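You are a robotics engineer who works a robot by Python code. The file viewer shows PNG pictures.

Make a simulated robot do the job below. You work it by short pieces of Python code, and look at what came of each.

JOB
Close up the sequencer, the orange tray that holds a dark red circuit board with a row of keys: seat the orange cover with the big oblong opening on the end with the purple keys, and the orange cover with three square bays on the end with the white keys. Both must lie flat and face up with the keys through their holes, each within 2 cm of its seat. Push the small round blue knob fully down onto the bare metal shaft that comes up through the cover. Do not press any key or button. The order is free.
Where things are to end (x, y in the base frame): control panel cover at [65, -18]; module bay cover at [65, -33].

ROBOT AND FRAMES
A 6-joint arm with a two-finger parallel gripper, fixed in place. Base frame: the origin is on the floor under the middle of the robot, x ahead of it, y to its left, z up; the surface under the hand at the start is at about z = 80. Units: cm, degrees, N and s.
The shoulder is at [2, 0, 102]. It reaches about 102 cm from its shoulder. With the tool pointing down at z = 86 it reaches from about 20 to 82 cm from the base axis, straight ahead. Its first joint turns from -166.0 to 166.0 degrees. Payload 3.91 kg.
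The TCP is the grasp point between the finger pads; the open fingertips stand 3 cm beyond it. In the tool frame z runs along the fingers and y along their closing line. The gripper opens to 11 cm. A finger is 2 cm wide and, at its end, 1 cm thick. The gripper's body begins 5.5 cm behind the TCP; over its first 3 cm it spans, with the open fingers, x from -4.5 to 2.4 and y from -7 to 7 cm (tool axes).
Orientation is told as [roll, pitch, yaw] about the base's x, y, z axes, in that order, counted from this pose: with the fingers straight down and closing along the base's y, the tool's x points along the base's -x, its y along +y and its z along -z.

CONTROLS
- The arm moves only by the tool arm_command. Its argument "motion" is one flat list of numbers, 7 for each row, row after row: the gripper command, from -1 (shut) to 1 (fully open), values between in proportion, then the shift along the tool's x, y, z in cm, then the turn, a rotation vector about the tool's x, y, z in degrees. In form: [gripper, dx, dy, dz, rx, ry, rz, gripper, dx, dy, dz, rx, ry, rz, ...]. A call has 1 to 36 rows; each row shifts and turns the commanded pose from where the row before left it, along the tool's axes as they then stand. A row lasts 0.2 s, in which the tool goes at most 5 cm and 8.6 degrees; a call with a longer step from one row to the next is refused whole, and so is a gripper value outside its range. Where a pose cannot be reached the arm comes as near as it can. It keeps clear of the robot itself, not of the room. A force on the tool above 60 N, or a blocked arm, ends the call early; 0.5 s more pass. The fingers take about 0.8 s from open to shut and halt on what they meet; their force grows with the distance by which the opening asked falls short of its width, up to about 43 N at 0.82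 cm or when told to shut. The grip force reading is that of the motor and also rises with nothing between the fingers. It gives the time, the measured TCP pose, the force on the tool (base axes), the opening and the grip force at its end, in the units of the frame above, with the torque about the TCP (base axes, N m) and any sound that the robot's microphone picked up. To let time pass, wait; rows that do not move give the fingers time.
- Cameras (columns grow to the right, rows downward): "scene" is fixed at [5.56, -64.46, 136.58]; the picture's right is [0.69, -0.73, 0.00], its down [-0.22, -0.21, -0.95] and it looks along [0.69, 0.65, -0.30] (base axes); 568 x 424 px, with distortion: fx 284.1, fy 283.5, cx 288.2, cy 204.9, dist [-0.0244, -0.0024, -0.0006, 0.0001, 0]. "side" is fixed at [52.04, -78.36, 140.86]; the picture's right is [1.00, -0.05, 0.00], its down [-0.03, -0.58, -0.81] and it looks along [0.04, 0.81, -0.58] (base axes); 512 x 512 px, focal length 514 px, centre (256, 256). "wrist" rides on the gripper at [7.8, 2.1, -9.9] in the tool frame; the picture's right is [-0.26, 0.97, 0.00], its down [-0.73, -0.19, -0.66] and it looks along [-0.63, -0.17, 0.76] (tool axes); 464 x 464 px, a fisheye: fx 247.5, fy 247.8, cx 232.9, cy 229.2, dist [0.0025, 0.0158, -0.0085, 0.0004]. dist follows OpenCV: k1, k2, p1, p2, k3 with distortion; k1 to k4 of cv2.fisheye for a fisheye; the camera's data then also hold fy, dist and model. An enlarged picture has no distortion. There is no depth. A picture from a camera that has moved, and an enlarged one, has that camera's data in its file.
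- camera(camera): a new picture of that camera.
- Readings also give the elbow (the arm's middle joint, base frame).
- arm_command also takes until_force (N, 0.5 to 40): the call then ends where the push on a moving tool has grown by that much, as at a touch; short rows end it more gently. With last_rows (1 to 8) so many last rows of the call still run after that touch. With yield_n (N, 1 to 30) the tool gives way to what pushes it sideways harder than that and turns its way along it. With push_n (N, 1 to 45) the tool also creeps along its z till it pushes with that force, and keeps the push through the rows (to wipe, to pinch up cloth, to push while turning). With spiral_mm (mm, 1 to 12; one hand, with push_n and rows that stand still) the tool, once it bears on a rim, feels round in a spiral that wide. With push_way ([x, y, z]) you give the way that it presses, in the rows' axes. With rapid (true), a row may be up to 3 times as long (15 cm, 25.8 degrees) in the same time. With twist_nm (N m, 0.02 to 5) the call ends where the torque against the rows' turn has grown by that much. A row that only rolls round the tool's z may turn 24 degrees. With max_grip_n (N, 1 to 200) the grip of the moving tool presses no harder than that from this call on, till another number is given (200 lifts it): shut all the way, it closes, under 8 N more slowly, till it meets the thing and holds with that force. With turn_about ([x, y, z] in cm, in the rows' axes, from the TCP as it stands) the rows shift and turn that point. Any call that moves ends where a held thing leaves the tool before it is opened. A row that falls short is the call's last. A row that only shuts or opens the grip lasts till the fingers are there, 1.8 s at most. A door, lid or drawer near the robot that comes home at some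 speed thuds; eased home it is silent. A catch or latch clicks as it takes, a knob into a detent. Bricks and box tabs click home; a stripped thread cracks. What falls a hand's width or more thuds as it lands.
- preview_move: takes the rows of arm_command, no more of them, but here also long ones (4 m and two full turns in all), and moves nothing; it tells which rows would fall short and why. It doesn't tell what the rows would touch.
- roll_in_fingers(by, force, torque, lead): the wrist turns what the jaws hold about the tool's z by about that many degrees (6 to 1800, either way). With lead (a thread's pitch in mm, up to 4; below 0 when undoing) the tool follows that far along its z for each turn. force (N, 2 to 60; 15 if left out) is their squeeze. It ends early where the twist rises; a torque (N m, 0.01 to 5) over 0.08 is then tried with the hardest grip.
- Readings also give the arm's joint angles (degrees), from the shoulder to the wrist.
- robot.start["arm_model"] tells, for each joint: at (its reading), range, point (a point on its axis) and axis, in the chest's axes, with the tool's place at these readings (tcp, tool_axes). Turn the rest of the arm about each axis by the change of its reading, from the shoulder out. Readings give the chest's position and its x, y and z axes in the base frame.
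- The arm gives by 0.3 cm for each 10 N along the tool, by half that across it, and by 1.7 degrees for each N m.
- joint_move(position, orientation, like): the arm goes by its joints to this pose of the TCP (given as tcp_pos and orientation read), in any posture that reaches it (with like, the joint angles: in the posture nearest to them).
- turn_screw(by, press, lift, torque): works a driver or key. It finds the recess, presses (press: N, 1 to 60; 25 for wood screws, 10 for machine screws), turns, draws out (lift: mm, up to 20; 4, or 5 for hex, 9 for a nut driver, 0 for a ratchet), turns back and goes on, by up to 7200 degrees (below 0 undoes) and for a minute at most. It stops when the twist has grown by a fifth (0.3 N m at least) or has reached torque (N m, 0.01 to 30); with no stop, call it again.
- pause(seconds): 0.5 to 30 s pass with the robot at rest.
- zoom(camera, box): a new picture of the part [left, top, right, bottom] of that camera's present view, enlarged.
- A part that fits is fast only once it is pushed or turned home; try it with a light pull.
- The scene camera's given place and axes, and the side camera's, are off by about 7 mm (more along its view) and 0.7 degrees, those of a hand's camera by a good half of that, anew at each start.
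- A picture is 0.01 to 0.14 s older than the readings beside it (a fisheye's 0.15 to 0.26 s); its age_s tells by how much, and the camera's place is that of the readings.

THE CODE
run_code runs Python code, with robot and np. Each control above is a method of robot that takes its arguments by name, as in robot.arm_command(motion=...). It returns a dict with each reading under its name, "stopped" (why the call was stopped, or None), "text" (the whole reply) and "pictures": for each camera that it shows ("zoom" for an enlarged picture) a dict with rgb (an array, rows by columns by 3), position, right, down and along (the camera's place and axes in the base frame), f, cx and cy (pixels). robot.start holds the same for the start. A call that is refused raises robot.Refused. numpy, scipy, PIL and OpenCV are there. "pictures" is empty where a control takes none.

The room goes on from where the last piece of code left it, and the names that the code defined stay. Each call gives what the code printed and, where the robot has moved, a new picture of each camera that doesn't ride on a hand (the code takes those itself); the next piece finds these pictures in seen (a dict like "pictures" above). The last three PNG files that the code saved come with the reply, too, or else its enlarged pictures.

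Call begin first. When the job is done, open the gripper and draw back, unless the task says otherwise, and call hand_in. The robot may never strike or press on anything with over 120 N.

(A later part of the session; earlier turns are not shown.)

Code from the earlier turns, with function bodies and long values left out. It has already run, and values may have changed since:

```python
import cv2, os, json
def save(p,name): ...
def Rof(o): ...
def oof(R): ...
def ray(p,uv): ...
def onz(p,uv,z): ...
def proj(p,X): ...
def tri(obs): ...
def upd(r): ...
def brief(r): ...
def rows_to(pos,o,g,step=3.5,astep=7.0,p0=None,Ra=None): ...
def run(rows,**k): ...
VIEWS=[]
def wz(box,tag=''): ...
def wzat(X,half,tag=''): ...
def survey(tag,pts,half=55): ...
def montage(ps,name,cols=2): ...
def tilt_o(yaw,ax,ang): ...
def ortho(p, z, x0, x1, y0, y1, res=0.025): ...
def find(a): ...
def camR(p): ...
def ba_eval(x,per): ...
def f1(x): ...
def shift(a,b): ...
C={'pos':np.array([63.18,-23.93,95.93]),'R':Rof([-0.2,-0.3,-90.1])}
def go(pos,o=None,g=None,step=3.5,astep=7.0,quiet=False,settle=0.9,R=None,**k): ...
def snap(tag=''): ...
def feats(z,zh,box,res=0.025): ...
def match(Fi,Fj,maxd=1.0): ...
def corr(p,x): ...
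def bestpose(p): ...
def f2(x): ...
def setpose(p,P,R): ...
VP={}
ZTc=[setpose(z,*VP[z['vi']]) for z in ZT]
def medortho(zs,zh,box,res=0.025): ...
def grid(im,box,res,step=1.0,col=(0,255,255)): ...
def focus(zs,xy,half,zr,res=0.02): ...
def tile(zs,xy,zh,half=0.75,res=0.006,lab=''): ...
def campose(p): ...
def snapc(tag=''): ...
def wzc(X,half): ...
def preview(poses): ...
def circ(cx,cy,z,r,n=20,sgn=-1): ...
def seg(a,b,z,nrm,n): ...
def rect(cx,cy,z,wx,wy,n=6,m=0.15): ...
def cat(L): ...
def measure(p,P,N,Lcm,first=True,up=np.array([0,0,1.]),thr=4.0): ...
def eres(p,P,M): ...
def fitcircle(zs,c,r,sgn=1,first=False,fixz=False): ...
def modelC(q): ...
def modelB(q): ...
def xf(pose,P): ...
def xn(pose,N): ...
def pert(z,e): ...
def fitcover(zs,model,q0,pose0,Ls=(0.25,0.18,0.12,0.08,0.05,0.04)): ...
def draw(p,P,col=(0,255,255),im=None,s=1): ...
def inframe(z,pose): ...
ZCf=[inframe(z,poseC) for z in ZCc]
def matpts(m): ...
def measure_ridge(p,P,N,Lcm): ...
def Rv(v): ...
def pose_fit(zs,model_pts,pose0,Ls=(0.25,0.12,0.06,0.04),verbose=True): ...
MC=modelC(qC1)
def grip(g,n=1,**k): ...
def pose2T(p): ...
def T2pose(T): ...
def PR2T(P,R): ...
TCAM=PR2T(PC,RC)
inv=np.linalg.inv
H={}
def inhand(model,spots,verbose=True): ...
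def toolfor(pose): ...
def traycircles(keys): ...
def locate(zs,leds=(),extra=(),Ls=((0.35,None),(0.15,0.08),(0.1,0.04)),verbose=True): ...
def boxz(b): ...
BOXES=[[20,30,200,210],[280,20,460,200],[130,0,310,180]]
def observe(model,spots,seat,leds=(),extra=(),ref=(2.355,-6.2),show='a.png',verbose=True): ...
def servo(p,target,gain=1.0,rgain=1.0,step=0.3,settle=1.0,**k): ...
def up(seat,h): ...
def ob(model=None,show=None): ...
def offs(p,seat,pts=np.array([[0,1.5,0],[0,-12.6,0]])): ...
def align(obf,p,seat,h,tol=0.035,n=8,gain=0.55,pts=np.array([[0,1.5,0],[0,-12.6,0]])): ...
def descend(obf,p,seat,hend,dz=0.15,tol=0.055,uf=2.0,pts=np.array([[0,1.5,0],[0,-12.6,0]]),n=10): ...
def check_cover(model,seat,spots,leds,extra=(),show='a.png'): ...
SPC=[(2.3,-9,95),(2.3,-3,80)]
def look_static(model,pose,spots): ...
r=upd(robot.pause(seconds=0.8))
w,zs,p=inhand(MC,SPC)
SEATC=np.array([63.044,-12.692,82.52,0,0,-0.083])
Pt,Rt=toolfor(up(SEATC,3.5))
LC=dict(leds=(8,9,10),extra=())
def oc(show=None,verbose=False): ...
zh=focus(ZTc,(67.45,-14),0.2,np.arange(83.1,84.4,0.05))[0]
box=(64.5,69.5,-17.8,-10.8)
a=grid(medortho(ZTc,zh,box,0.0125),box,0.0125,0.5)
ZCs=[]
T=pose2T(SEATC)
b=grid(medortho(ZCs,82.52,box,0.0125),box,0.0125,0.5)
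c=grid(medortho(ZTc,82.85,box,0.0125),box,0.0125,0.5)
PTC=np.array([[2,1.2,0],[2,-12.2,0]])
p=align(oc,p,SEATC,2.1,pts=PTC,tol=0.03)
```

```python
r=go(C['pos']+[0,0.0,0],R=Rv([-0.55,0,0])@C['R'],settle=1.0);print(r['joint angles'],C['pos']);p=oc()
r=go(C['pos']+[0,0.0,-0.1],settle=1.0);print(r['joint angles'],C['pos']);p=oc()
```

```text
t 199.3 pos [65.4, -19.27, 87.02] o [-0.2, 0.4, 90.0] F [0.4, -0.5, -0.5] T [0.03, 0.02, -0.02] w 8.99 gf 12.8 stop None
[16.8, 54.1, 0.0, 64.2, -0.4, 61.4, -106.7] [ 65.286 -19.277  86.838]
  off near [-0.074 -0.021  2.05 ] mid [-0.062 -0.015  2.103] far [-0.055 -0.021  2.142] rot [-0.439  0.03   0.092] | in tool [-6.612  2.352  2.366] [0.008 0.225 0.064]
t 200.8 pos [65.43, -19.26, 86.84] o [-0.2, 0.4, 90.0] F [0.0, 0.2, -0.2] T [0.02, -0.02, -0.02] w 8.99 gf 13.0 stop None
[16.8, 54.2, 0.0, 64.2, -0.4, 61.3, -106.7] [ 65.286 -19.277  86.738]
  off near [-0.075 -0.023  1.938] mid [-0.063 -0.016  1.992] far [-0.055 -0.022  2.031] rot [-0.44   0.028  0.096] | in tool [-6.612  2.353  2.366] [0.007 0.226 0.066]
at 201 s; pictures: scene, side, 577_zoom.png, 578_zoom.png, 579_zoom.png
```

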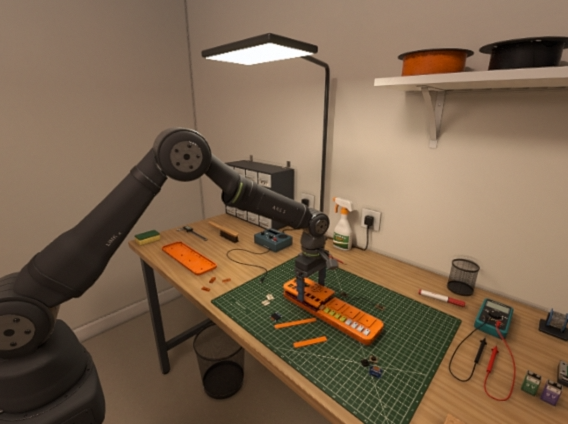

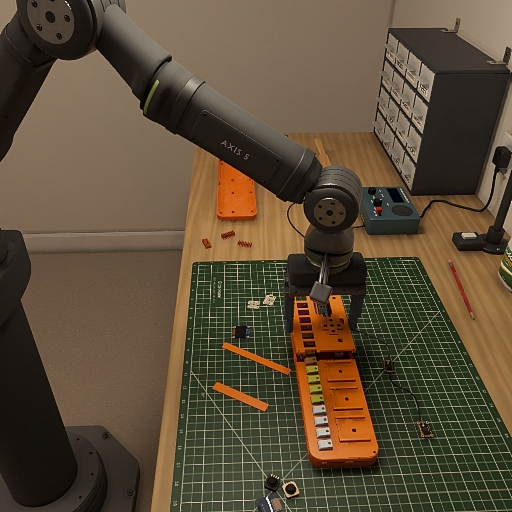

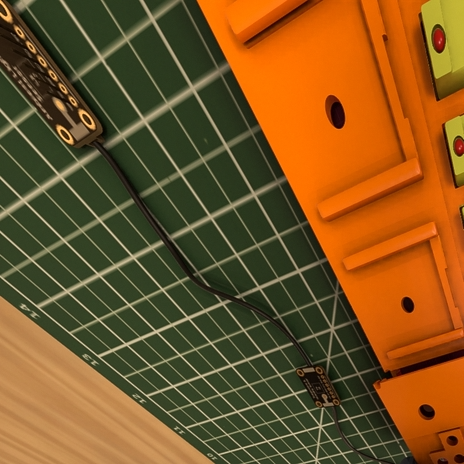

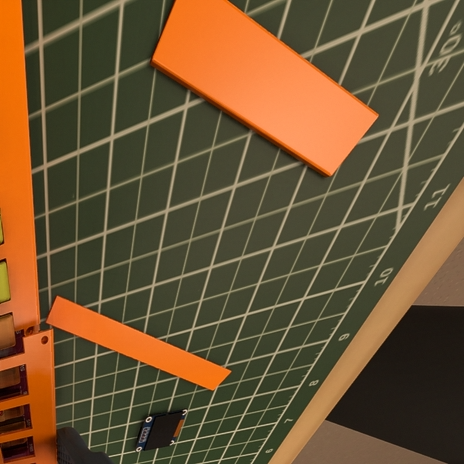

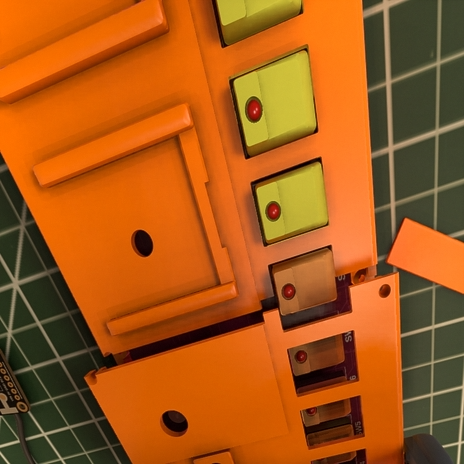

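```python
import time,io,contextlib
t0=time.time()
def ocq():
    with contextlib.redirect_stdout(io.StringIO()): return oc()
def mid(p,seat=None): 
    return (xf(p,np.array([[4.03,-7.19,0]]))-xf(SEATC,np.array([[4.03,-7.19,0]])))[0]
base=C['pos'].copy()+[0,0,0.1]
LOG=[]
for d in [(0.03*i,0,0) for i in range(0,7)]+[(0.06,0.03*i,0) for i in range(-2,5)]:
    r=go(base+d,settle=0.8,quiet=True);p=ocq();LOG.append((C['pos'].copy(),p))
    print(np.array(d),mid(p),p[3:]-SEATC[3:],r['joint angles'])
print(time.time()-t0)
```

```text
[0. 0. 0.] [-0.063 -0.016  2.079] [-0.442  0.031  0.096] [16.8, 54.1, 0.0, 64.2, -0.4, 61.4, -106.7]
[0.03 0.   0.  ] [-0.064 -0.016  2.077] [-0.439  0.032  0.096] [16.8, 54.1, 0.0, 64.2, -0.4, 61.4, -106.7]
[0.06 0.   0.  ] [0.005 0.05  2.068] [-0.454  0.006  0.079] [16.8, 54.2, 0.0, 64.1, -0.4, 61.4, -106.6]
[0.09 0.   0.  ] [ 0.072 -0.023  2.056] [-0.459  0.002  0.078] [16.8, 54.3, 0.0, 63.9, -0.4, 61.5, -106.6]
[0.12 0.   0.  ] [ 0.073 -0.023  2.055] [-0.456  0.003  0.08 ] [16.8, 54.3, 0.0, 63.9, -0.4, 61.5, -106.6]
[0.15 0.   0.  ] [ 0.074 -0.023  2.056] [-0.458  0.001  0.08 ] [16.8, 54.3, 0.0, 63.9, -0.4, 61.5, -106.6]
[0.18 0.   0.  ] [0.145 0.043 2.143] [-0.461  0.007  0.08 ] [16.7, 54.3, 0.0, 63.7, -0.4, 61.6, -106.6]
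[ 0.06 -0.06  0.  ] [ 0.033 -0.052  2.116] [-0.461  0.002  0.081] [16.8, 54.2, 0.0, 63.9, -0.4, 61.5, -106.7]
[ 0.06 -0.03  0.  ] [ 0.033 -0.052  2.115] [-0.461  0.006  0.08 ] [16.8, 54.2, 0.0, 63.9, -0.4, 61.5, -106.7]
[0.06 0.   0.  ] [-0.034  0.022  2.1  ] [-0.449  0.022  0.089] [16.8, 54.1, 0.0, 64.1, -0.4, 61.4, -106.6]
[0.06 0.03 0.  ] [-0.035  0.021  2.1  ] [-0.45   0.02   0.086] [16.8, 54.1, 0.0, 64.1, -0.4, 61.4, -106.6]
[0.06 0.06 0.  ] [-0.034  0.022  2.099] [-0.45   0.022  0.088] [16.8, 54.1, 0.0, 64.1, -0.4, 61.4, -106.6]
[0.06 0.09 0.  ] [0.035 0.088 2.09 ] [-0.466  0.01   0.082] [16.7, 54.2, 0.0, 64.0, -0.4, 61.5, -106.5]
[0.06 0.12 0.  ] [0.034 0.087 2.09 ] [-0.467  0.01   0.077] [16.7, 54.2, 0.0, 64.0, -0.4, 61.5, -106.5]
155.41815757751465
at 218 s; pictures: scene, side, 690_zoom.png, 691_zoom.png, 692_zoom.png
```

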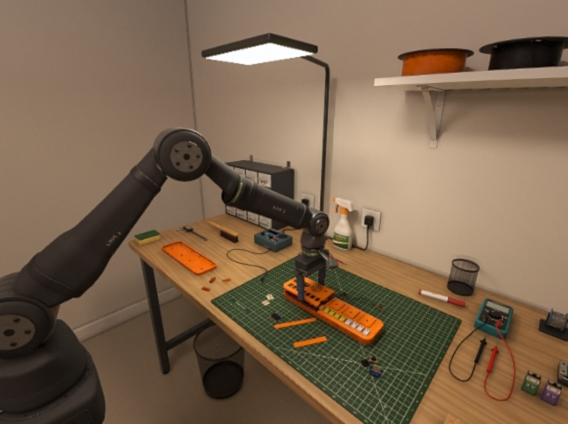

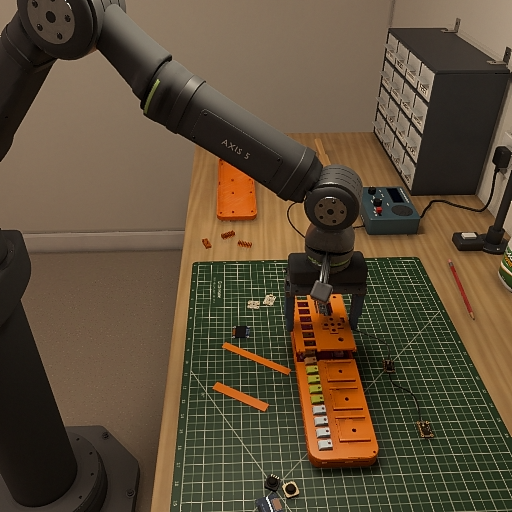

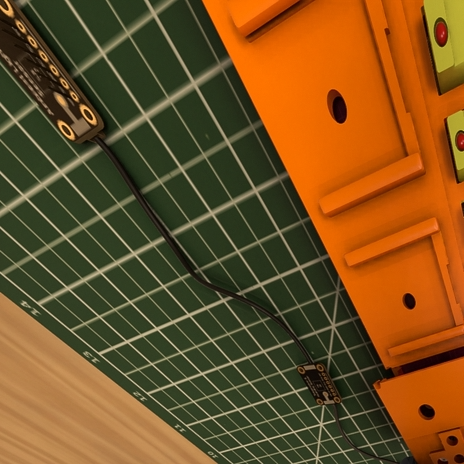

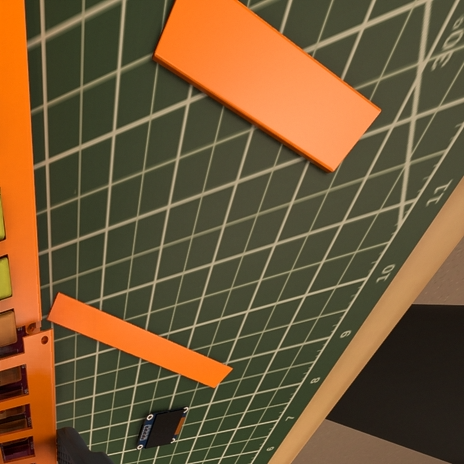

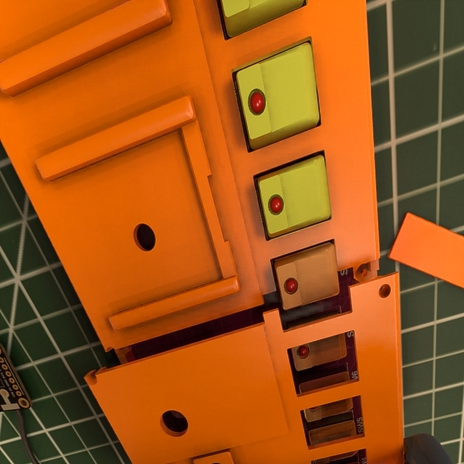

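```python
eu=np.array([1,1,0])/np.sqrt(2);ev=np.array([1,-1,0])/np.sqrt(2)
def uv(p): m=mid(p);return np.array([m@eu,m@ev])
def trial(ds):
    for d in ds: r=go(base+np.array(d),settle=0.8,quiet=True)
    p=ocq();print([np.round(d,3).tolist() for d in ds],'->',mid(p),'uv',uv(p),p[3:]-SEATC[3:]);return p
c0=np.array([0.06,0.003,0])
p=trial([c0])
p=trial([c0+0.15*ev,c0])
if np.abs(uv(p)).max()>0.02: p=trial([c0-0.15*ev,c0])
if np.abs(uv(p)).max()>0.02: p=trial([c0+0.25*ev,c0])
if np.abs(uv(p)).max()>0.02: p=trial([c0-0.25*ev,c0])
```

```text
[[0.06, 0.003, 0.0]] -> [0.034 0.087 2.089] uv [ 0.086 -0.037] [-0.464  0.013  0.081]
[[0.166, -0.103, 0.0], [0.06, 0.003, 0.0]] -> [0.035 0.02  2.067] uv [0.039 0.011] [-0.465  0.005  0.078]
[[-0.046, 0.109, 0.0], [0.06, 0.003, 0.0]] -> [-0.061 -0.011  2.137] uv [-0.051 -0.036] [-0.447  0.026  0.091]
[[0.237, -0.174, 0.0], [0.06, 0.003, 0.0]] -> [-0.005 -0.004  2.094] uv [-0.007 -0.001] [-0.46   0.013  0.085]
at 227 s; pictures: scene, side, 729_zoom.png, 730_zoom.png, 731_zoom.png
```

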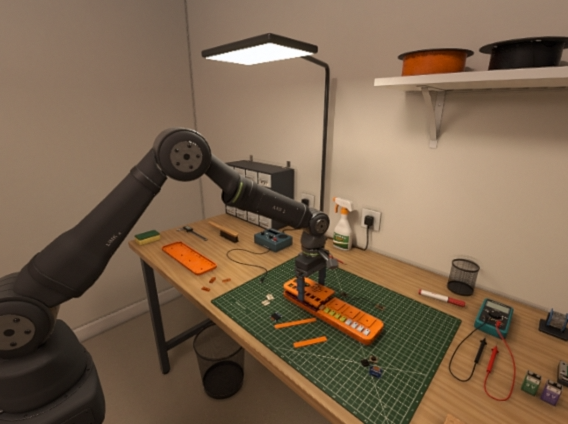

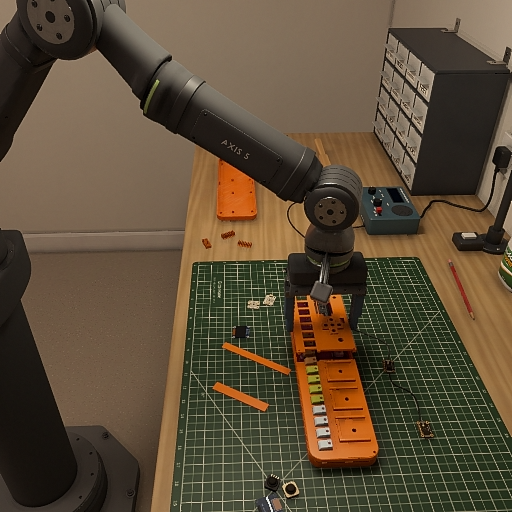

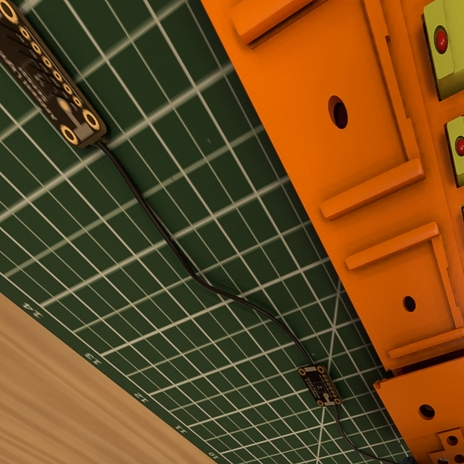

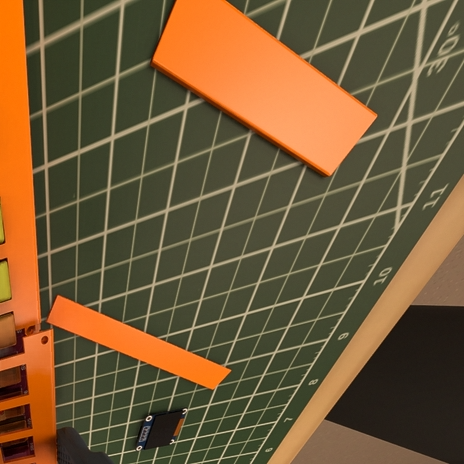

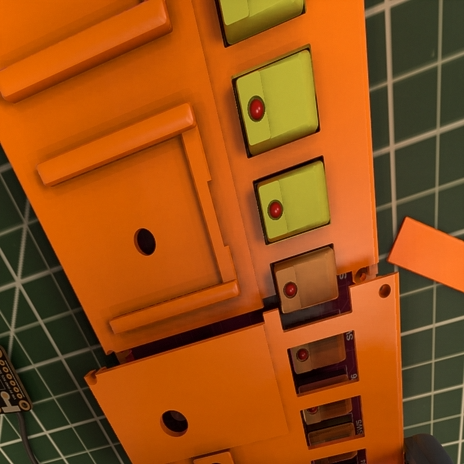

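```python
p=descend(oc,p,SEATC,1.0,dz=0.2,tol=0.045,pts=PTC,n=8)
w,zz,_=H['last'];montage([w]+zz[:2],'a.png',3)
```

```text
[16.8, 54.2, 0.0, 64.1, -0.4, 61.3, -106.6] [1.1, 0.1, -0.7] [-0.03, 0.02, 0.03]
  off near [-0.019 -0.01   1.924] mid [-0.008 -0.004  1.981] far [-0.001 -0.01   2.02 ] rot [-0.458  0.016  0.085] | in tool [-6.612  2.353  2.367] [-0.011  0.211  0.055]
[16.8, 54.4, 0.0, 64.1, -0.4, 61.1, -106.6] [1.0, -0.8, -0.3] [0.0, -0.02, -0.01]
  off near [-0.016 -0.016  1.699] mid [-0.005 -0.01   1.757] far [ 0.001 -0.015  1.797] rot [-0.468  0.005  0.081] | in tool [-6.611  2.352  2.367] [-0.018  0.203  0.051]
[16.8, 54.6, 0.0, 64.1, -0.4, 60.9, -106.6] [-0.3, 0.2, -0.7] [0.0, 0.0, -0.04]
  off near [-0.016 -0.016  1.471] mid [-0.006 -0.01   1.529] far [ 0.001 -0.016  1.57 ] rot [-0.47   0.015  0.082] | in tool [-6.611  2.352  2.368] [-0.022  0.211  0.05 ]
[16.8, 54.7, 0.0, 64.2, -0.4, 60.8, -106.6] [0.0, -0.1, -0.4] [0.01, 0.01, -0.03]
  off near [-0.015 -0.018  1.361] mid [-0.005 -0.012  1.418] far [ 0.002 -0.018  1.457] rot [-0.46   0.012  0.082] | in tool [-6.612  2.352  2.368] [-0.013  0.208  0.052]
[16.8, 54.9, 0.0, 64.2, -0.4, 60.6, -106.6] [0.7, 0.6, 0.3] [-0.02, 0.0, 0.0]
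  off near [-0.016 -0.02   1.139] mid [-0.006 -0.014  1.197] far [ 0.001 -0.02   1.236] rot [-0.464  0.008  0.082] | in tool [-6.611  2.352  2.367] [-0.015  0.205  0.051]
[16.8, 55.0, 0.0, 64.2, -0.4, 60.4, -106.6] [0.2, -0.1, -0.9] [-0.03, 0.01, -0.01]
  off near [-0.02  -0.02   0.912] mid [-0.008 -0.013  0.97 ] far [-0.    -0.019  1.01 ] rot [-0.465  0.009  0.097] | in tool [-6.611  2.353  2.368] [-0.019  0.205  0.065]
at height
at 239 s; pictures: scene, side, a.png
```

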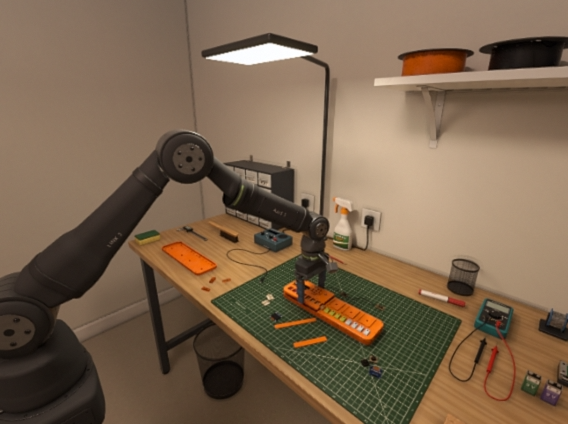

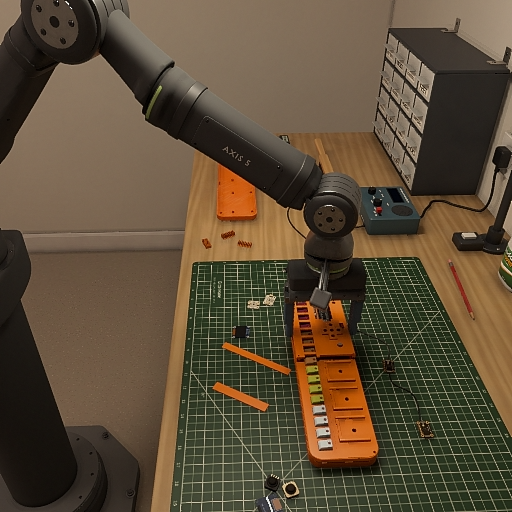

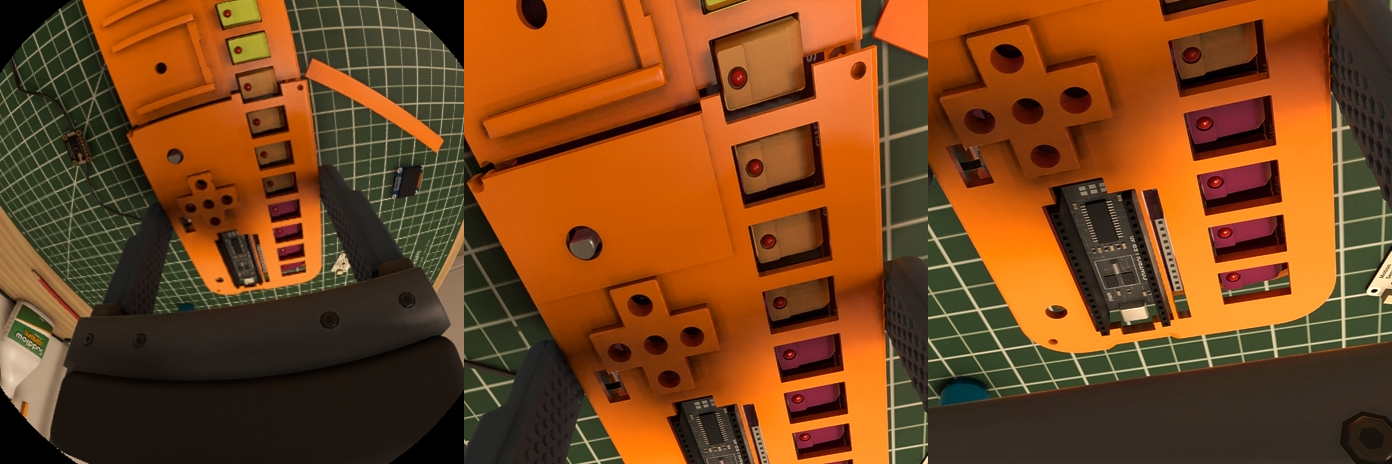

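```python
LC=dict(leds=(2,3,4,5,6,7,8,9,10),extra=())
p=oc(verbose=True)
p=descend(oc,p,SEATC,0.45,dz=0.11,tol=0.04,pts=PTC,n=7,uf=1.6)
w,zz,_=H['last'];montage([w]+zz[:2],'a.png',3)
```

```text
cam corr [-0.01   0.009  0.031 -0.023  0.03   0.008] mat n 403 med 0.0071 tray n 334 med 0.0019
  off near [-0.019 -0.022  0.911] mid [-0.007 -0.015  0.968] far [ 0.001 -0.022  1.006] rot [-0.452  0.001  0.094] | in tool [-6.611  2.353  2.367] [-0.017  0.203  0.062]
[16.8, 55.1, 0.0, 64.3, -0.4, 60.3, -106.6] [0.0, -0.8, 0.0] [-0.02, 0.0, -0.05]
  off near [-0.018 -0.021  0.802] mid [-0.007 -0.014  0.858] far [ 0.001 -0.021  0.896] rot [-0.447  0.005  0.093] | in tool [-6.611  2.352  2.368] [-0.01   0.204  0.061]
[16.8, 55.2, 0.0, 64.3, -0.4, 60.2, -106.6] [1.8, 0.5, -0.4] [0.02, 0.0, -0.01]
  off near [-0.019 -0.024  0.695] mid [-0.007 -0.018  0.752] far [ 0.    -0.024  0.789] rot [-0.447 -0.009  0.091] | in tool [-6.611  2.352  2.368] [-0.01   0.194  0.058]
[16.8, 55.3, 0.0, 64.3, -0.4, 60.0, -106.6] [-0.5, -0.1, -0.3] [0.02, 0.0, -0.01]
  off near [-0.017 -0.025  0.557] mid [-0.007 -0.019  0.616] far [ 0.    -0.025  0.653] rot [-0.457 -0.014  0.085] | in tool [-6.611  2.352  2.369] [-0.022  0.187  0.054]
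[16.8, 55.4, 0.0, 64.3, -0.4, 59.9, -106.6] [-0.3, 0.5, -0.3] [0.0, -0.01, 0.03]
  off near [-0.018 -0.025  0.45 ] mid [-0.007 -0.019  0.505] far [ 0.    -0.025  0.542] rot [-0.439  0.011  0.088] | in tool [-6.611  2.352  2.366] [-0.003  0.215  0.056]
[16.8, 55.5, 0.0, 64.3, -0.4, 59.8, -106.6] [-0.1, -0.7, -0.4] [0.01, 0.0, 0.01]
  off near [-0.018 -0.027  0.344] mid [-0.007 -0.02   0.394] far [ 0.    -0.026  0.43 ] rot [-0.411  0.024  0.088] | in tool [-6.612  2.352  2.363] [0.025 0.228 0.055]
at height
at 246 s; pictures: scene, side, a.png
```

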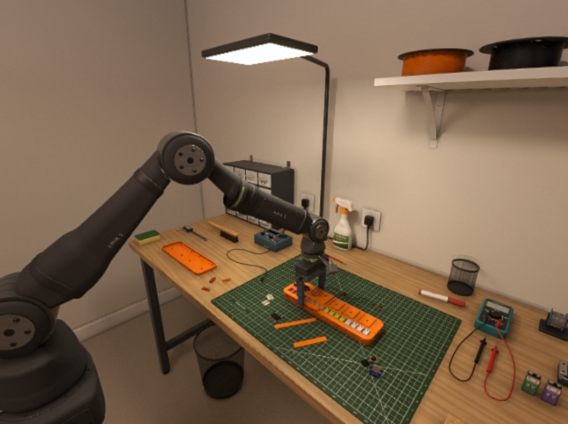

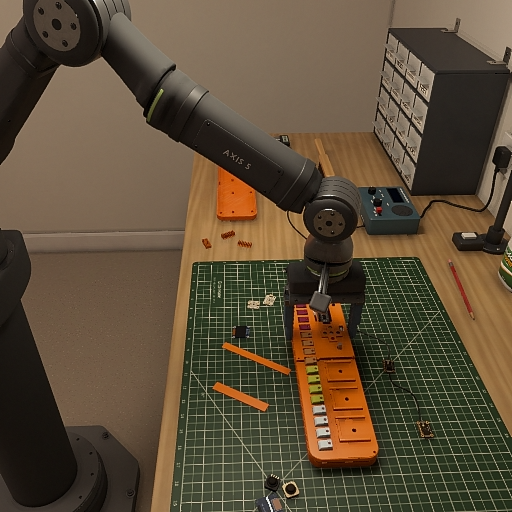

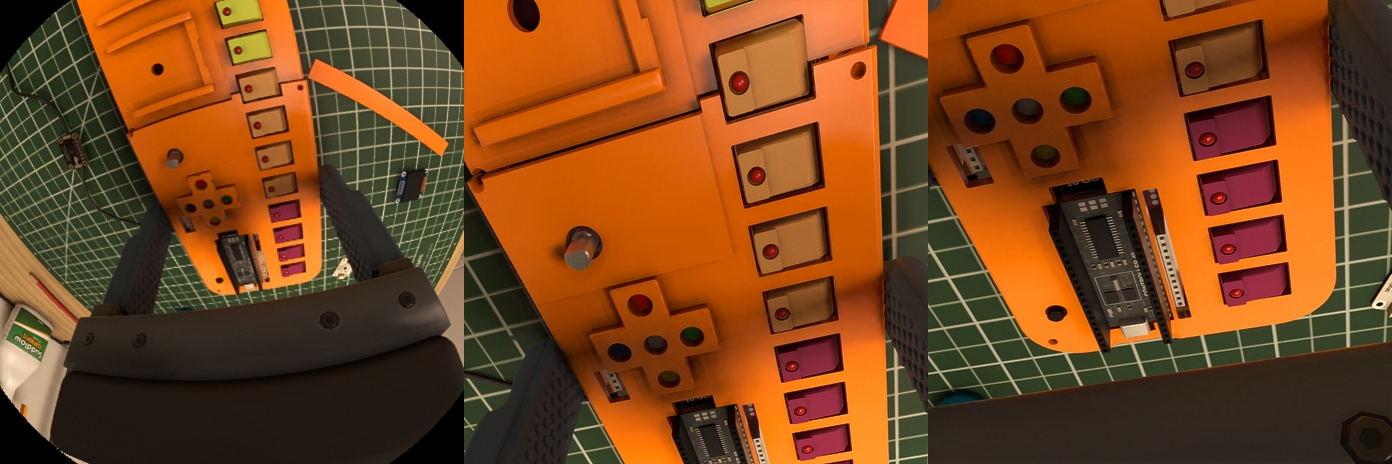

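```python
p=descend(oc,p,SEATC,-0.08,dz=0.11,tol=0.05,pts=PTC,n=5,uf=1.6)
w,zz,_=H['last'];montage([w]+zz[:2],'a.png',3)
```

```text
[16.8, 55.6, 0.0, 64.3, -0.4, 59.7, -106.6] [-0.2, 0.2, -0.6] [-0.01, 0.03, 0.03]
  off near [-0.019 -0.026  0.231] mid [-0.008 -0.02   0.277] far [-0.001 -0.026  0.314] rot [-0.393  0.049  0.086] | in tool [-6.613  2.351  2.362] [0.043 0.252 0.054]
[16.8, 55.7, 0.0, 64.4, -0.4, 59.6, -106.6] [0.0, 0.7, 0.4] [0.01, 0.0, 0.0]
  off near [-0.018 -0.029  0.123] mid [-0.008 -0.023  0.171] far [-0.001 -0.028  0.209] rot [-0.41   0.037  0.082] | in tool [-6.611  2.351  2.361] [0.027 0.239 0.051]
[16.8, 55.8, 0.0, 64.4, -0.4, 59.5, -106.6] [0.4, 0.7, 0.0] [0.02, 0.0, 0.01]
  off near [-0.021 -0.032  0.013] mid [-0.011 -0.027  0.063] far [-0.004 -0.032  0.1  ] rot [-0.416  0.032  0.081] | in tool [-6.609  2.352  2.358] [0.022 0.235 0.046]
STOPPED time: 252.3
tcp_pos: [65.29, -19.26, 84.98]
orientation: [-0.2, 0.4, 90.0]
ft_force: [-0.2, -0.3, 0.8]
wrist_torque: [0.01, 0.01, -0.02]
width: 8.99
grip_force: 13.2
joint angles: [16.8, 55.8, 0.0, 64.3, -0.4, 59.5, -106.7]
elbow: [33.75, -9.81, 128.24]
joints allow a turn about the tool's z of: [270.0, -60.0]
chest position: [-0.05, -0.1, 102.05]
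chest axes: [[1.0, 0.0, 0.0], [0.0, 1.0, 0.0], [0.0, 0.0, 1.0]]
stopped in row 3: the force on the tool changed by as much as was asked; the commanded pose now lies on the row's line, as far along as the tool got
t 253.1 pos [65.29, -19.26, 84.98] o [-0.2, 0.4, 90.0] F [0.7, 0.6, -0.6] T [0.03, 0.01, -0.02] w 8.99 gf 13.1 stop stopped in row 3: the force on the tool changed by as much as was asked; the commanded pose now lies on the row's line, as far along as the tool got
[16.8, 55.8, 0.0, 64.3, -0.4, 59.5, -106.7] [0.7, 0.6, -0.6] [0.03, 0.01, -0.02]
  off near [-0.017 -0.024  0.004] mid [-0.007 -0.018  0.038] far [-0.001 -0.024  0.065] rot [-0.291  0.033  0.078] | in tool [-6.608  2.351  2.348] [0.101 0.228 0.04 ]
force
at 253 s; pictures: scene, side, a.png
```

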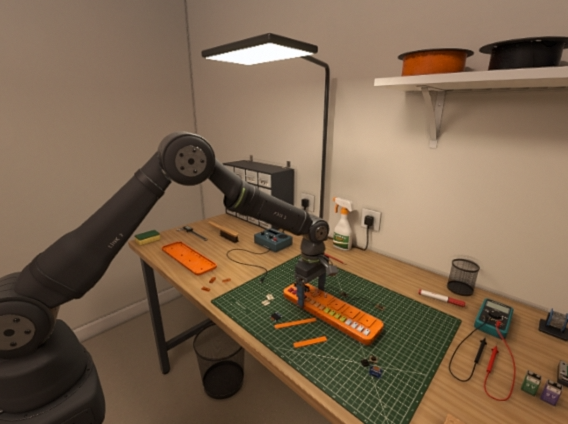

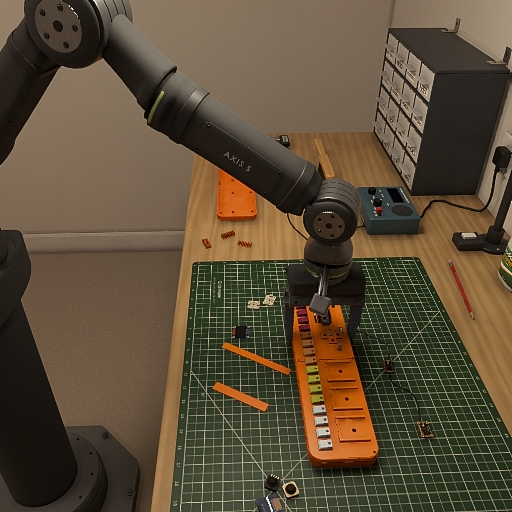

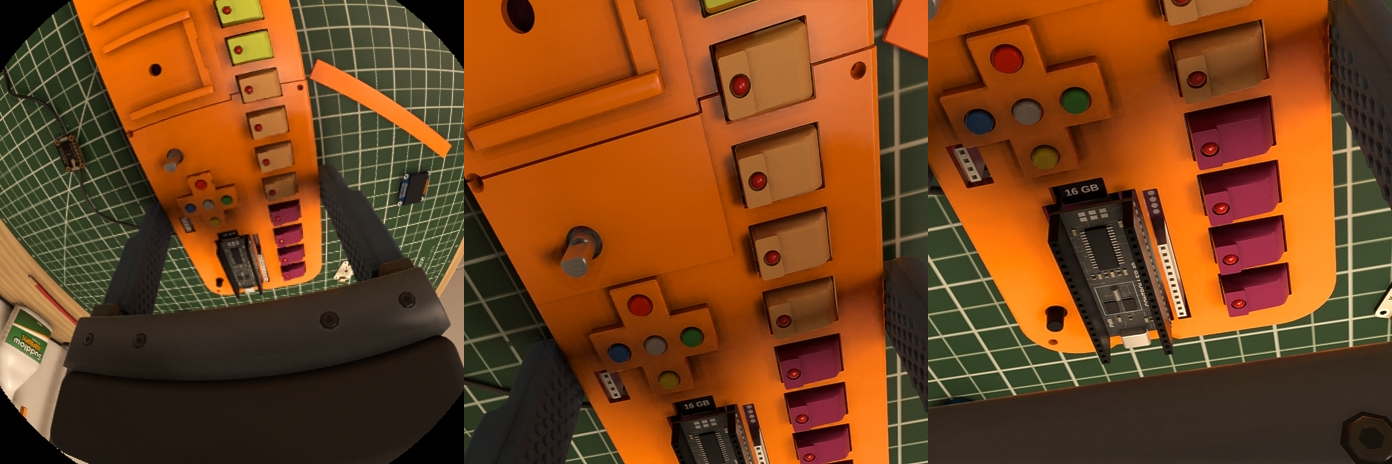

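```python
grip(0.85,n=2)
r=upd(robot.pause(seconds=0.5));brief(r)
go(C['pos']+[0,0,2.5],step=0.5,settle=0)
go([66,-18,91],[0,0,90],g=1.0)
pC,zz=check_cover(MC,SEATC,[(2.3,-9,65),(2.3,-3,55)],range(1,11),extra=('yel','grey','red'))
ZSH=[wzc([67.83,-23,83.8],39)]
montage(ZSH,'b.png',1)
```

```text
t 254.0 pos [65.33, -19.29, 84.98] o [-0.2, 0.4, 90.0] F [-0.6, -0.1, -1.2] T [0.0, -0.02, -0.01] w 10.21 gf 0.0 stop None
t 254.5 pos [65.33, -19.29, 84.98] o [-0.2, 0.4, 90.0] F [0.2, 0.6, -0.6] T [0.0, -0.01, -0.01] w 10.21 gf 0.0 stop None
t 255.9 pos [65.36, -19.24, 87.35] o [-0.2, 0.4, 90.0] F [-0.4, -0.2, -0.1] T [0.03, 0.0, 0.0] w 10.21 gf 0.0 stop None
t 257.9 pos [66.0, -18.0, 91.01] o [0.0, 0.1, 90.0] F [-0.2, -0.3, 0.6] T [-0.01, 0.02, 0.01] w 11.0 gf 0.0 stop None
  cam corr [ 0.031 -0.028 -0.066  0.016  0.07  -0.043] mat n 440 med 0.0054 tray n 379 med 0.0052
  cover [ 63.06  -12.758  82.534   0.007  -0.026   0.014] med 0.0049 p90 0.0243 n 393
  off [[ 0.013 -0.066  0.015]
 [ 0.037 -0.066  0.013]] [ 0.007 -0.026  0.097]
at 258 s; pictures: scene, side, a.png, b.png
```

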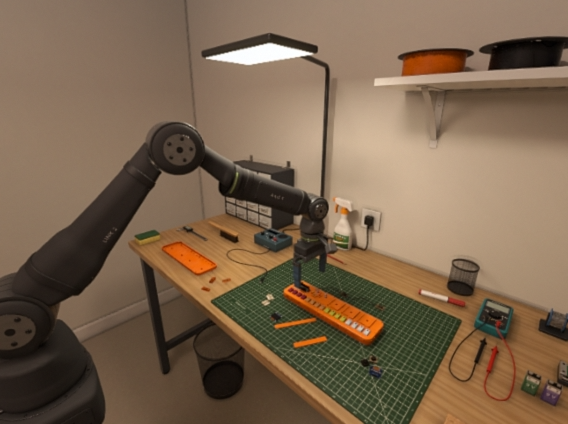

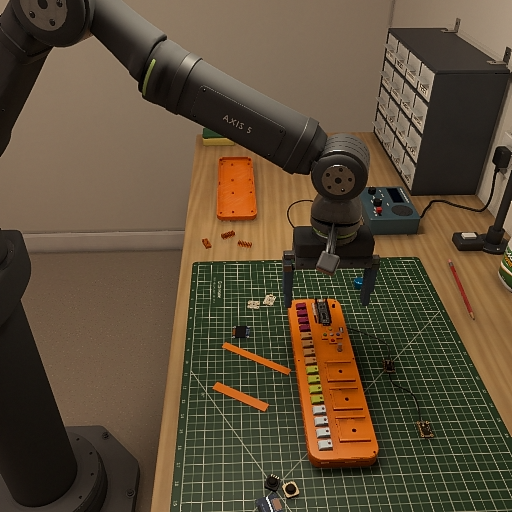

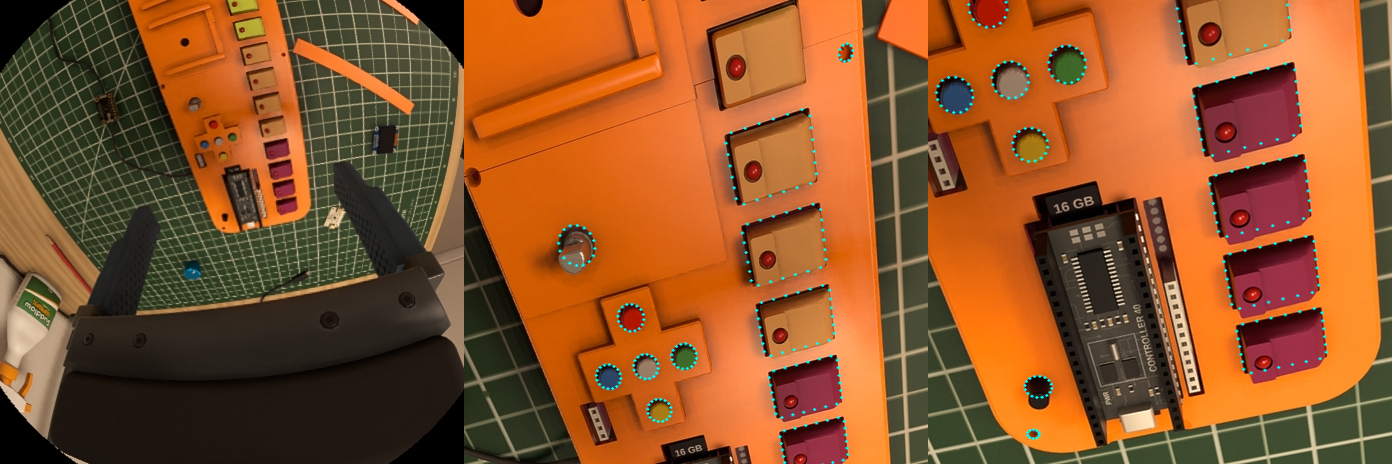

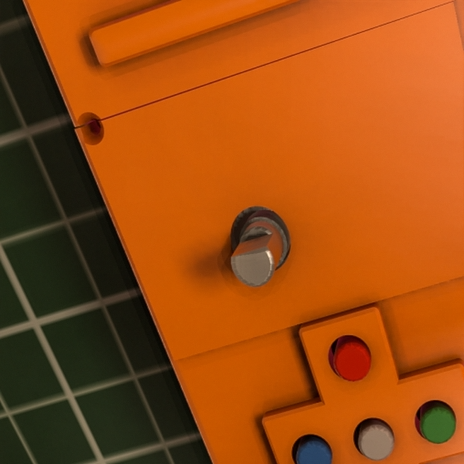

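```python
ZK2=[]
def kview(X,half=39,leds=(),extra=()):
    w=snapc();z=wzc(X,half);zz=[boxz(b) for b in BOXES+[[140,110,320,290]]]
    P,R=locate(zz,leds,extra);VP[len(VIEWS)-1]=(P,R)
    return setpose(z,P,R)
for pos,o in [([75,-9,89],[0,0,90]),([76.5,-1,89],[0,0,90]),([75,-5,89],[0,0,0]),([74.5,-5,89],[0,0,-90])]:
    go(pos,o);ZK2.append(kview([75,-4.7,81.2]))
montage(ZK2,'a.png',4)
zb,use,s=focus(ZK2,(75,-4.8),0.6,np.arange(81,82.4,0.04));print(zb,len(use))
montage([tile([z],(75,-4.8),zb,1.5,0.008) for z in ZK2],'b.png',4)
```

```text
t 260.0 pos [75.21, -9.04, 88.86] o [0.0, 0.1, 90.0] F [0.3, 0.0, -0.4] T [-0.04, -0.04, -0.01] w 11.0 gf 0.1 stop None
  cam corr [-0.038 -0.055  0.04   0.037  0.074  0.007] mat n 717 med 0.0048 tray n 0 med 0.0000
t 261.9 pos [76.67, -1.12, 88.95] o [0.0, 0.1, 90.0] F [-0.2, -0.9, 0.1] T [0.01, 0.03, -0.03] w 11.0 gf 0.1 stop None
  cam corr [-0.015 -0.073 -0.015  0.118  0.008 -0.039] mat n 540 med 0.0049 tray n 0 med 0.0000
t 265.8 pos [75.18, -4.98, 88.9] o [-0.2, 0.0, 0.1] F [-0.9, -0.4, 0.3] T [0.0, 0.03, -0.01] w 11.0 gf 0.1 stop None
  cam corr [ 0.003 -0.125 -0.05  -0.004 -0.01  -0.051] mat n 640 med 0.0051 tray n 0 med 0.0000
t 269.7 pos [74.71, -5.07, 88.82] o [-0.2, 0.0, -90.0] F [-0.1, -0.2, 0.2] T [0.0, 0.03, 0.02] w 11.0 gf 0.1 stop None
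  cam corr [ 0.018 -0.094  0.001  0.034 -0.035  0.018] mat n 575 med 0.0055 tray n 0 med 0.0000
81.84000000000013 4
at 270 s; pictures: scene, side, a.png, b.png
```

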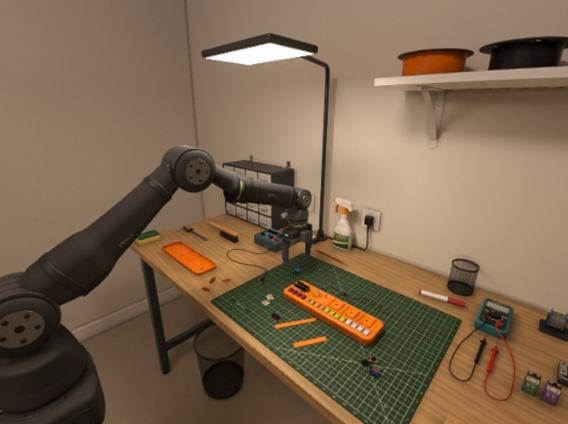

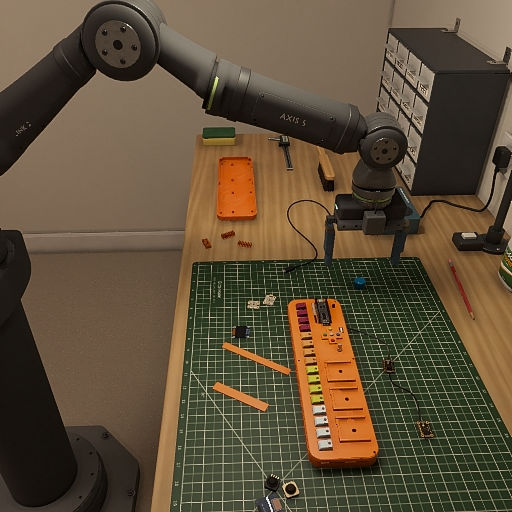

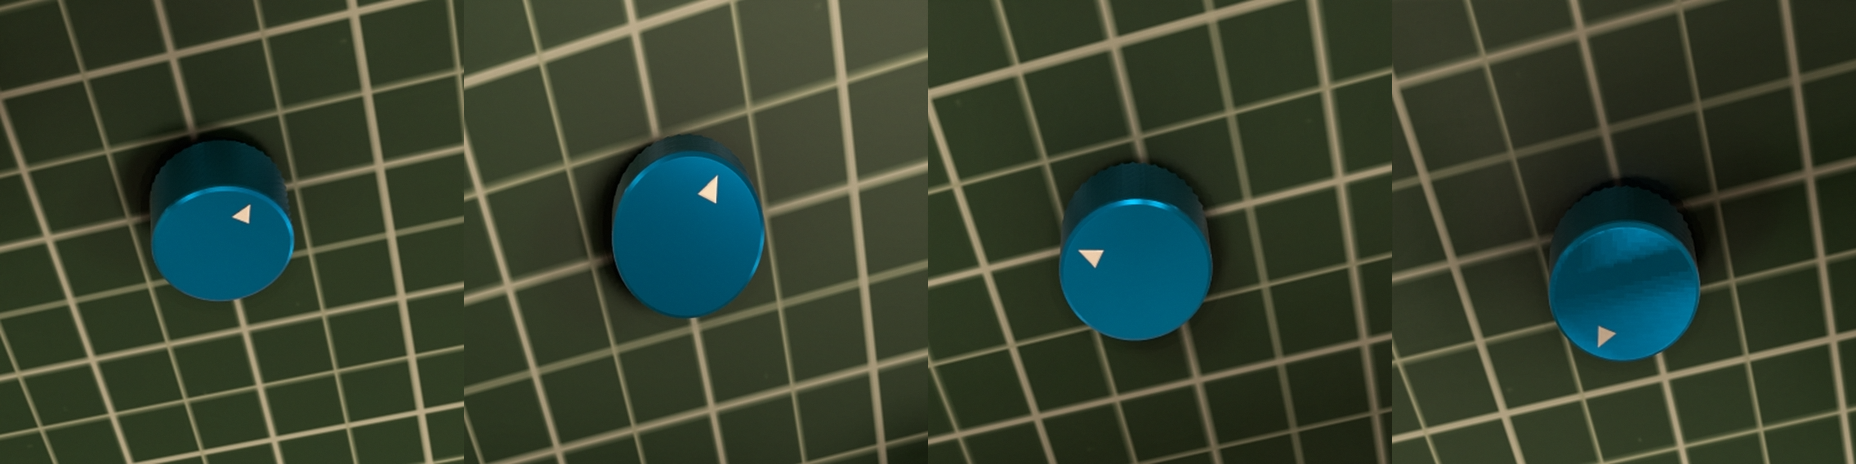

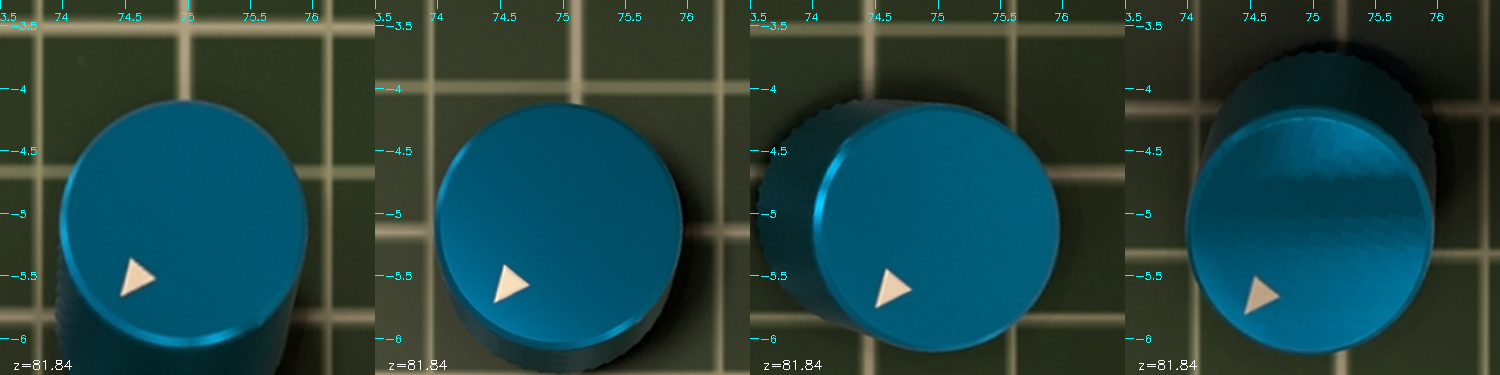

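```python
def pointer(z):
    im=z['rgb'].astype(float);blue=((im[...,2]>im[...,0]+35)&(im[...,1]>im[...,0]+20)).astype(np.uint8)
    n,lab,st,_=cv2.connectedComponentsWithStats(blue);k=1+st[1:,4].argmax()
    hull=cv2.convexHull(cv2.findNonZero((lab==k).astype(np.uint8)));m=np.zeros_like(blue);cv2.fillConvexPoly(m,hull,1)
    m=cv2.erode(m,np.ones((9,9),np.uint8))
    R_=im[...,0]*m;wh=(R_>0.5*R_.max()).astype(np.uint8)
    n,lab,st,ce=cv2.connectedComponentsWithStats(wh);k=1+st[1:,4].argmax()
    return ce[k]
PK,res_=tri([(z,pointer(z)) for z in ZK2]);print(PK,res_)
kc,md,n=fitcircle(ZK2,(74.98,-5.11,PK[2]),0.92,sgn=1,first=True,fixz=True);print(kc,md,n)
ang=np.degrees(np.arctan2(*(PK-kc[:3])[[1,0]]))%360;print(ang,np.linalg.norm((PK-kc[:3])[:2]))
montage([draw(z,circ(*kc,n=30)[0]) for z in ZK2],'b.png',4)
yawK=ang-180
go([kc[0],kc[1],89],[0,0,0],settle=0,g=-0.2)
go([kc[0],kc[1],86],[0,0,yawK],g=-0.2)
z=kview(kc[:3],45);save(z,'a.png')
Tt=PR2T(*VP[len(VIEWS)-1])@inv(TCAM);print('tool by vision',Tt[:3,3],oof(Tt[:3,:3]))
```

```text
[74.576 -5.597 81.95 ] [0.002 0.004 0.006 0.011]
[74.969 -5.121 81.95   0.942] 0.006398539448685723 86
230.46149456878743 0.6180311649171271
t 272.7 pos [75.11, -5.2, 88.96] o [-0.1, 0.0, 0.1] F [0.1, -0.6, 0.1] T [-0.01, -0.01, 0.0] w 7.56 gf 0.3 stop None
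t 276.0 pos [75.25, -5.24, 85.89] o [0.0, 0.0, 50.5] F [-0.3, 0.3, -0.2] T [-0.02, -0.02, -0.01] w 4.4 gf 0.1 stop None
  cam corr [-0.026 -0.081 -0.041  0.013  0.042 -0.016] mat n 645 med 0.0050 tray n 0 med 0.0000
tool by vision [75.094 -5.267 85.88 ] [ 0.034 -0.081 50.434]
at 276 s; pictures: scene, side, b.png, a.png
```

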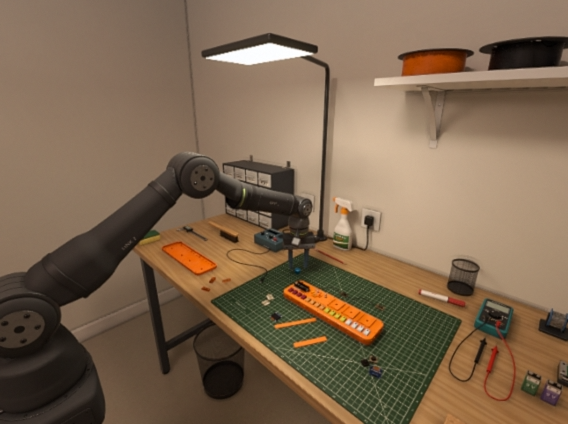

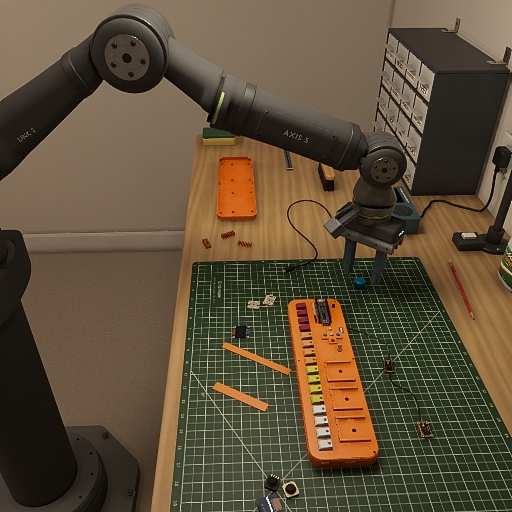

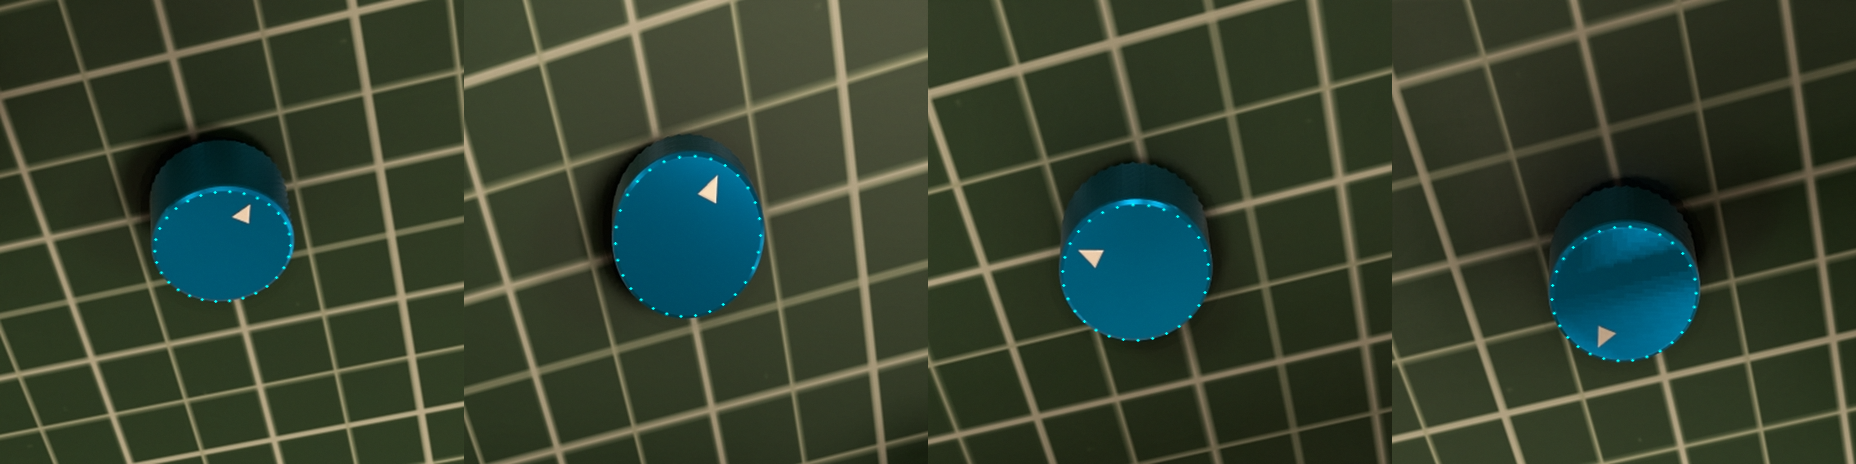

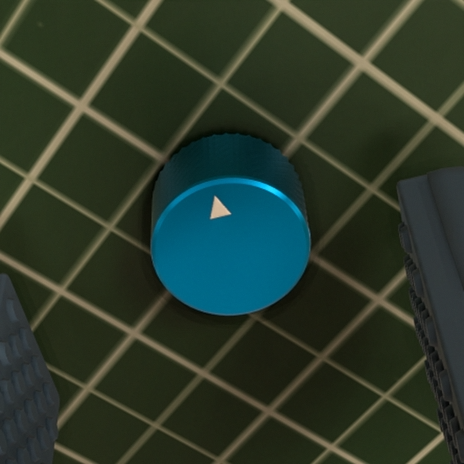

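```python
KT=np.array([kc[0],kc[1],81.94])
go(C['pos']+(KT+[0,0,2.0]-Tt[:3,3]),step=0.4,until_force=4)
z=kview(KT,45);Tt=PR2T(*VP[len(VIEWS)-1])@inv(TCAM);print('tool by vision',Tt[:3,3],oof(Tt[:3,:3]))
grip(-0.5)
grip(-1,max_grip_n=25)
r=upd(robot.pause(seconds=0.8));brief(r)
z2=kview(KT,45);Tt=PR2T(*VP[len(VIEWS)-1])@inv(TCAM);print('tool by vision',Tt[:3,3],oof(Tt[:3,:3]))
print('pointer',onz(z2,pointer(z2),PK[2]),PK)
montage([z,draw(z2,circ(*kc,n=30)[0])],'a.png',2)
```

```text
t 278.3 pos [74.94, -5.01, 83.95] o [0.0, 0.0, 50.5] F [0.1, 0.7, -0.2] T [0.02, -0.01, -0.01] w 4.4 gf 0.1 stop None
  cam corr [ 0.011 -0.1   -0.022  0.011 -0.03  -0.026] mat n 552 med 0.0048 tray n 0 med 0.0000
tool by vision [74.933 -5.113 83.955] [ 0.027 -0.08  50.433]
t 279.9 pos [74.94, -5.02, 83.95] o [0.0, 0.0, 50.5] F [0.3, -0.2, -0.2] T [0.01, -0.01, 0.0] w 2.88 gf 0.0 stop None
t 280.7 pos [74.94, -5.02, 83.95] o [0.0, 0.0, 50.5] F [0.0, 0.2, -0.5] T [0.0, -0.03, 0.01] w 1.91 gf 24.0 stop None
t 281.5 pos [74.94, -5.02, 83.96] o [0.0, 0.0, 50.5] F [-0.1, -0.1, 0.0] T [-0.02, 0.04, -0.03] w 1.91 gf 24.0 stop None
  cam corr [ 0.012 -0.102 -0.017  0.019 -0.042 -0.025] mat n 546 med 0.0046 tray n 0 med 0.0000
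tool by vision [74.935 -5.12  83.969] [ 0.025 -0.096 50.434]
pointer [[74.571 -5.577 81.95 ]] [74.576 -5.597 81.95 ]
at 282 s; pictures: scene, side, a.png
```

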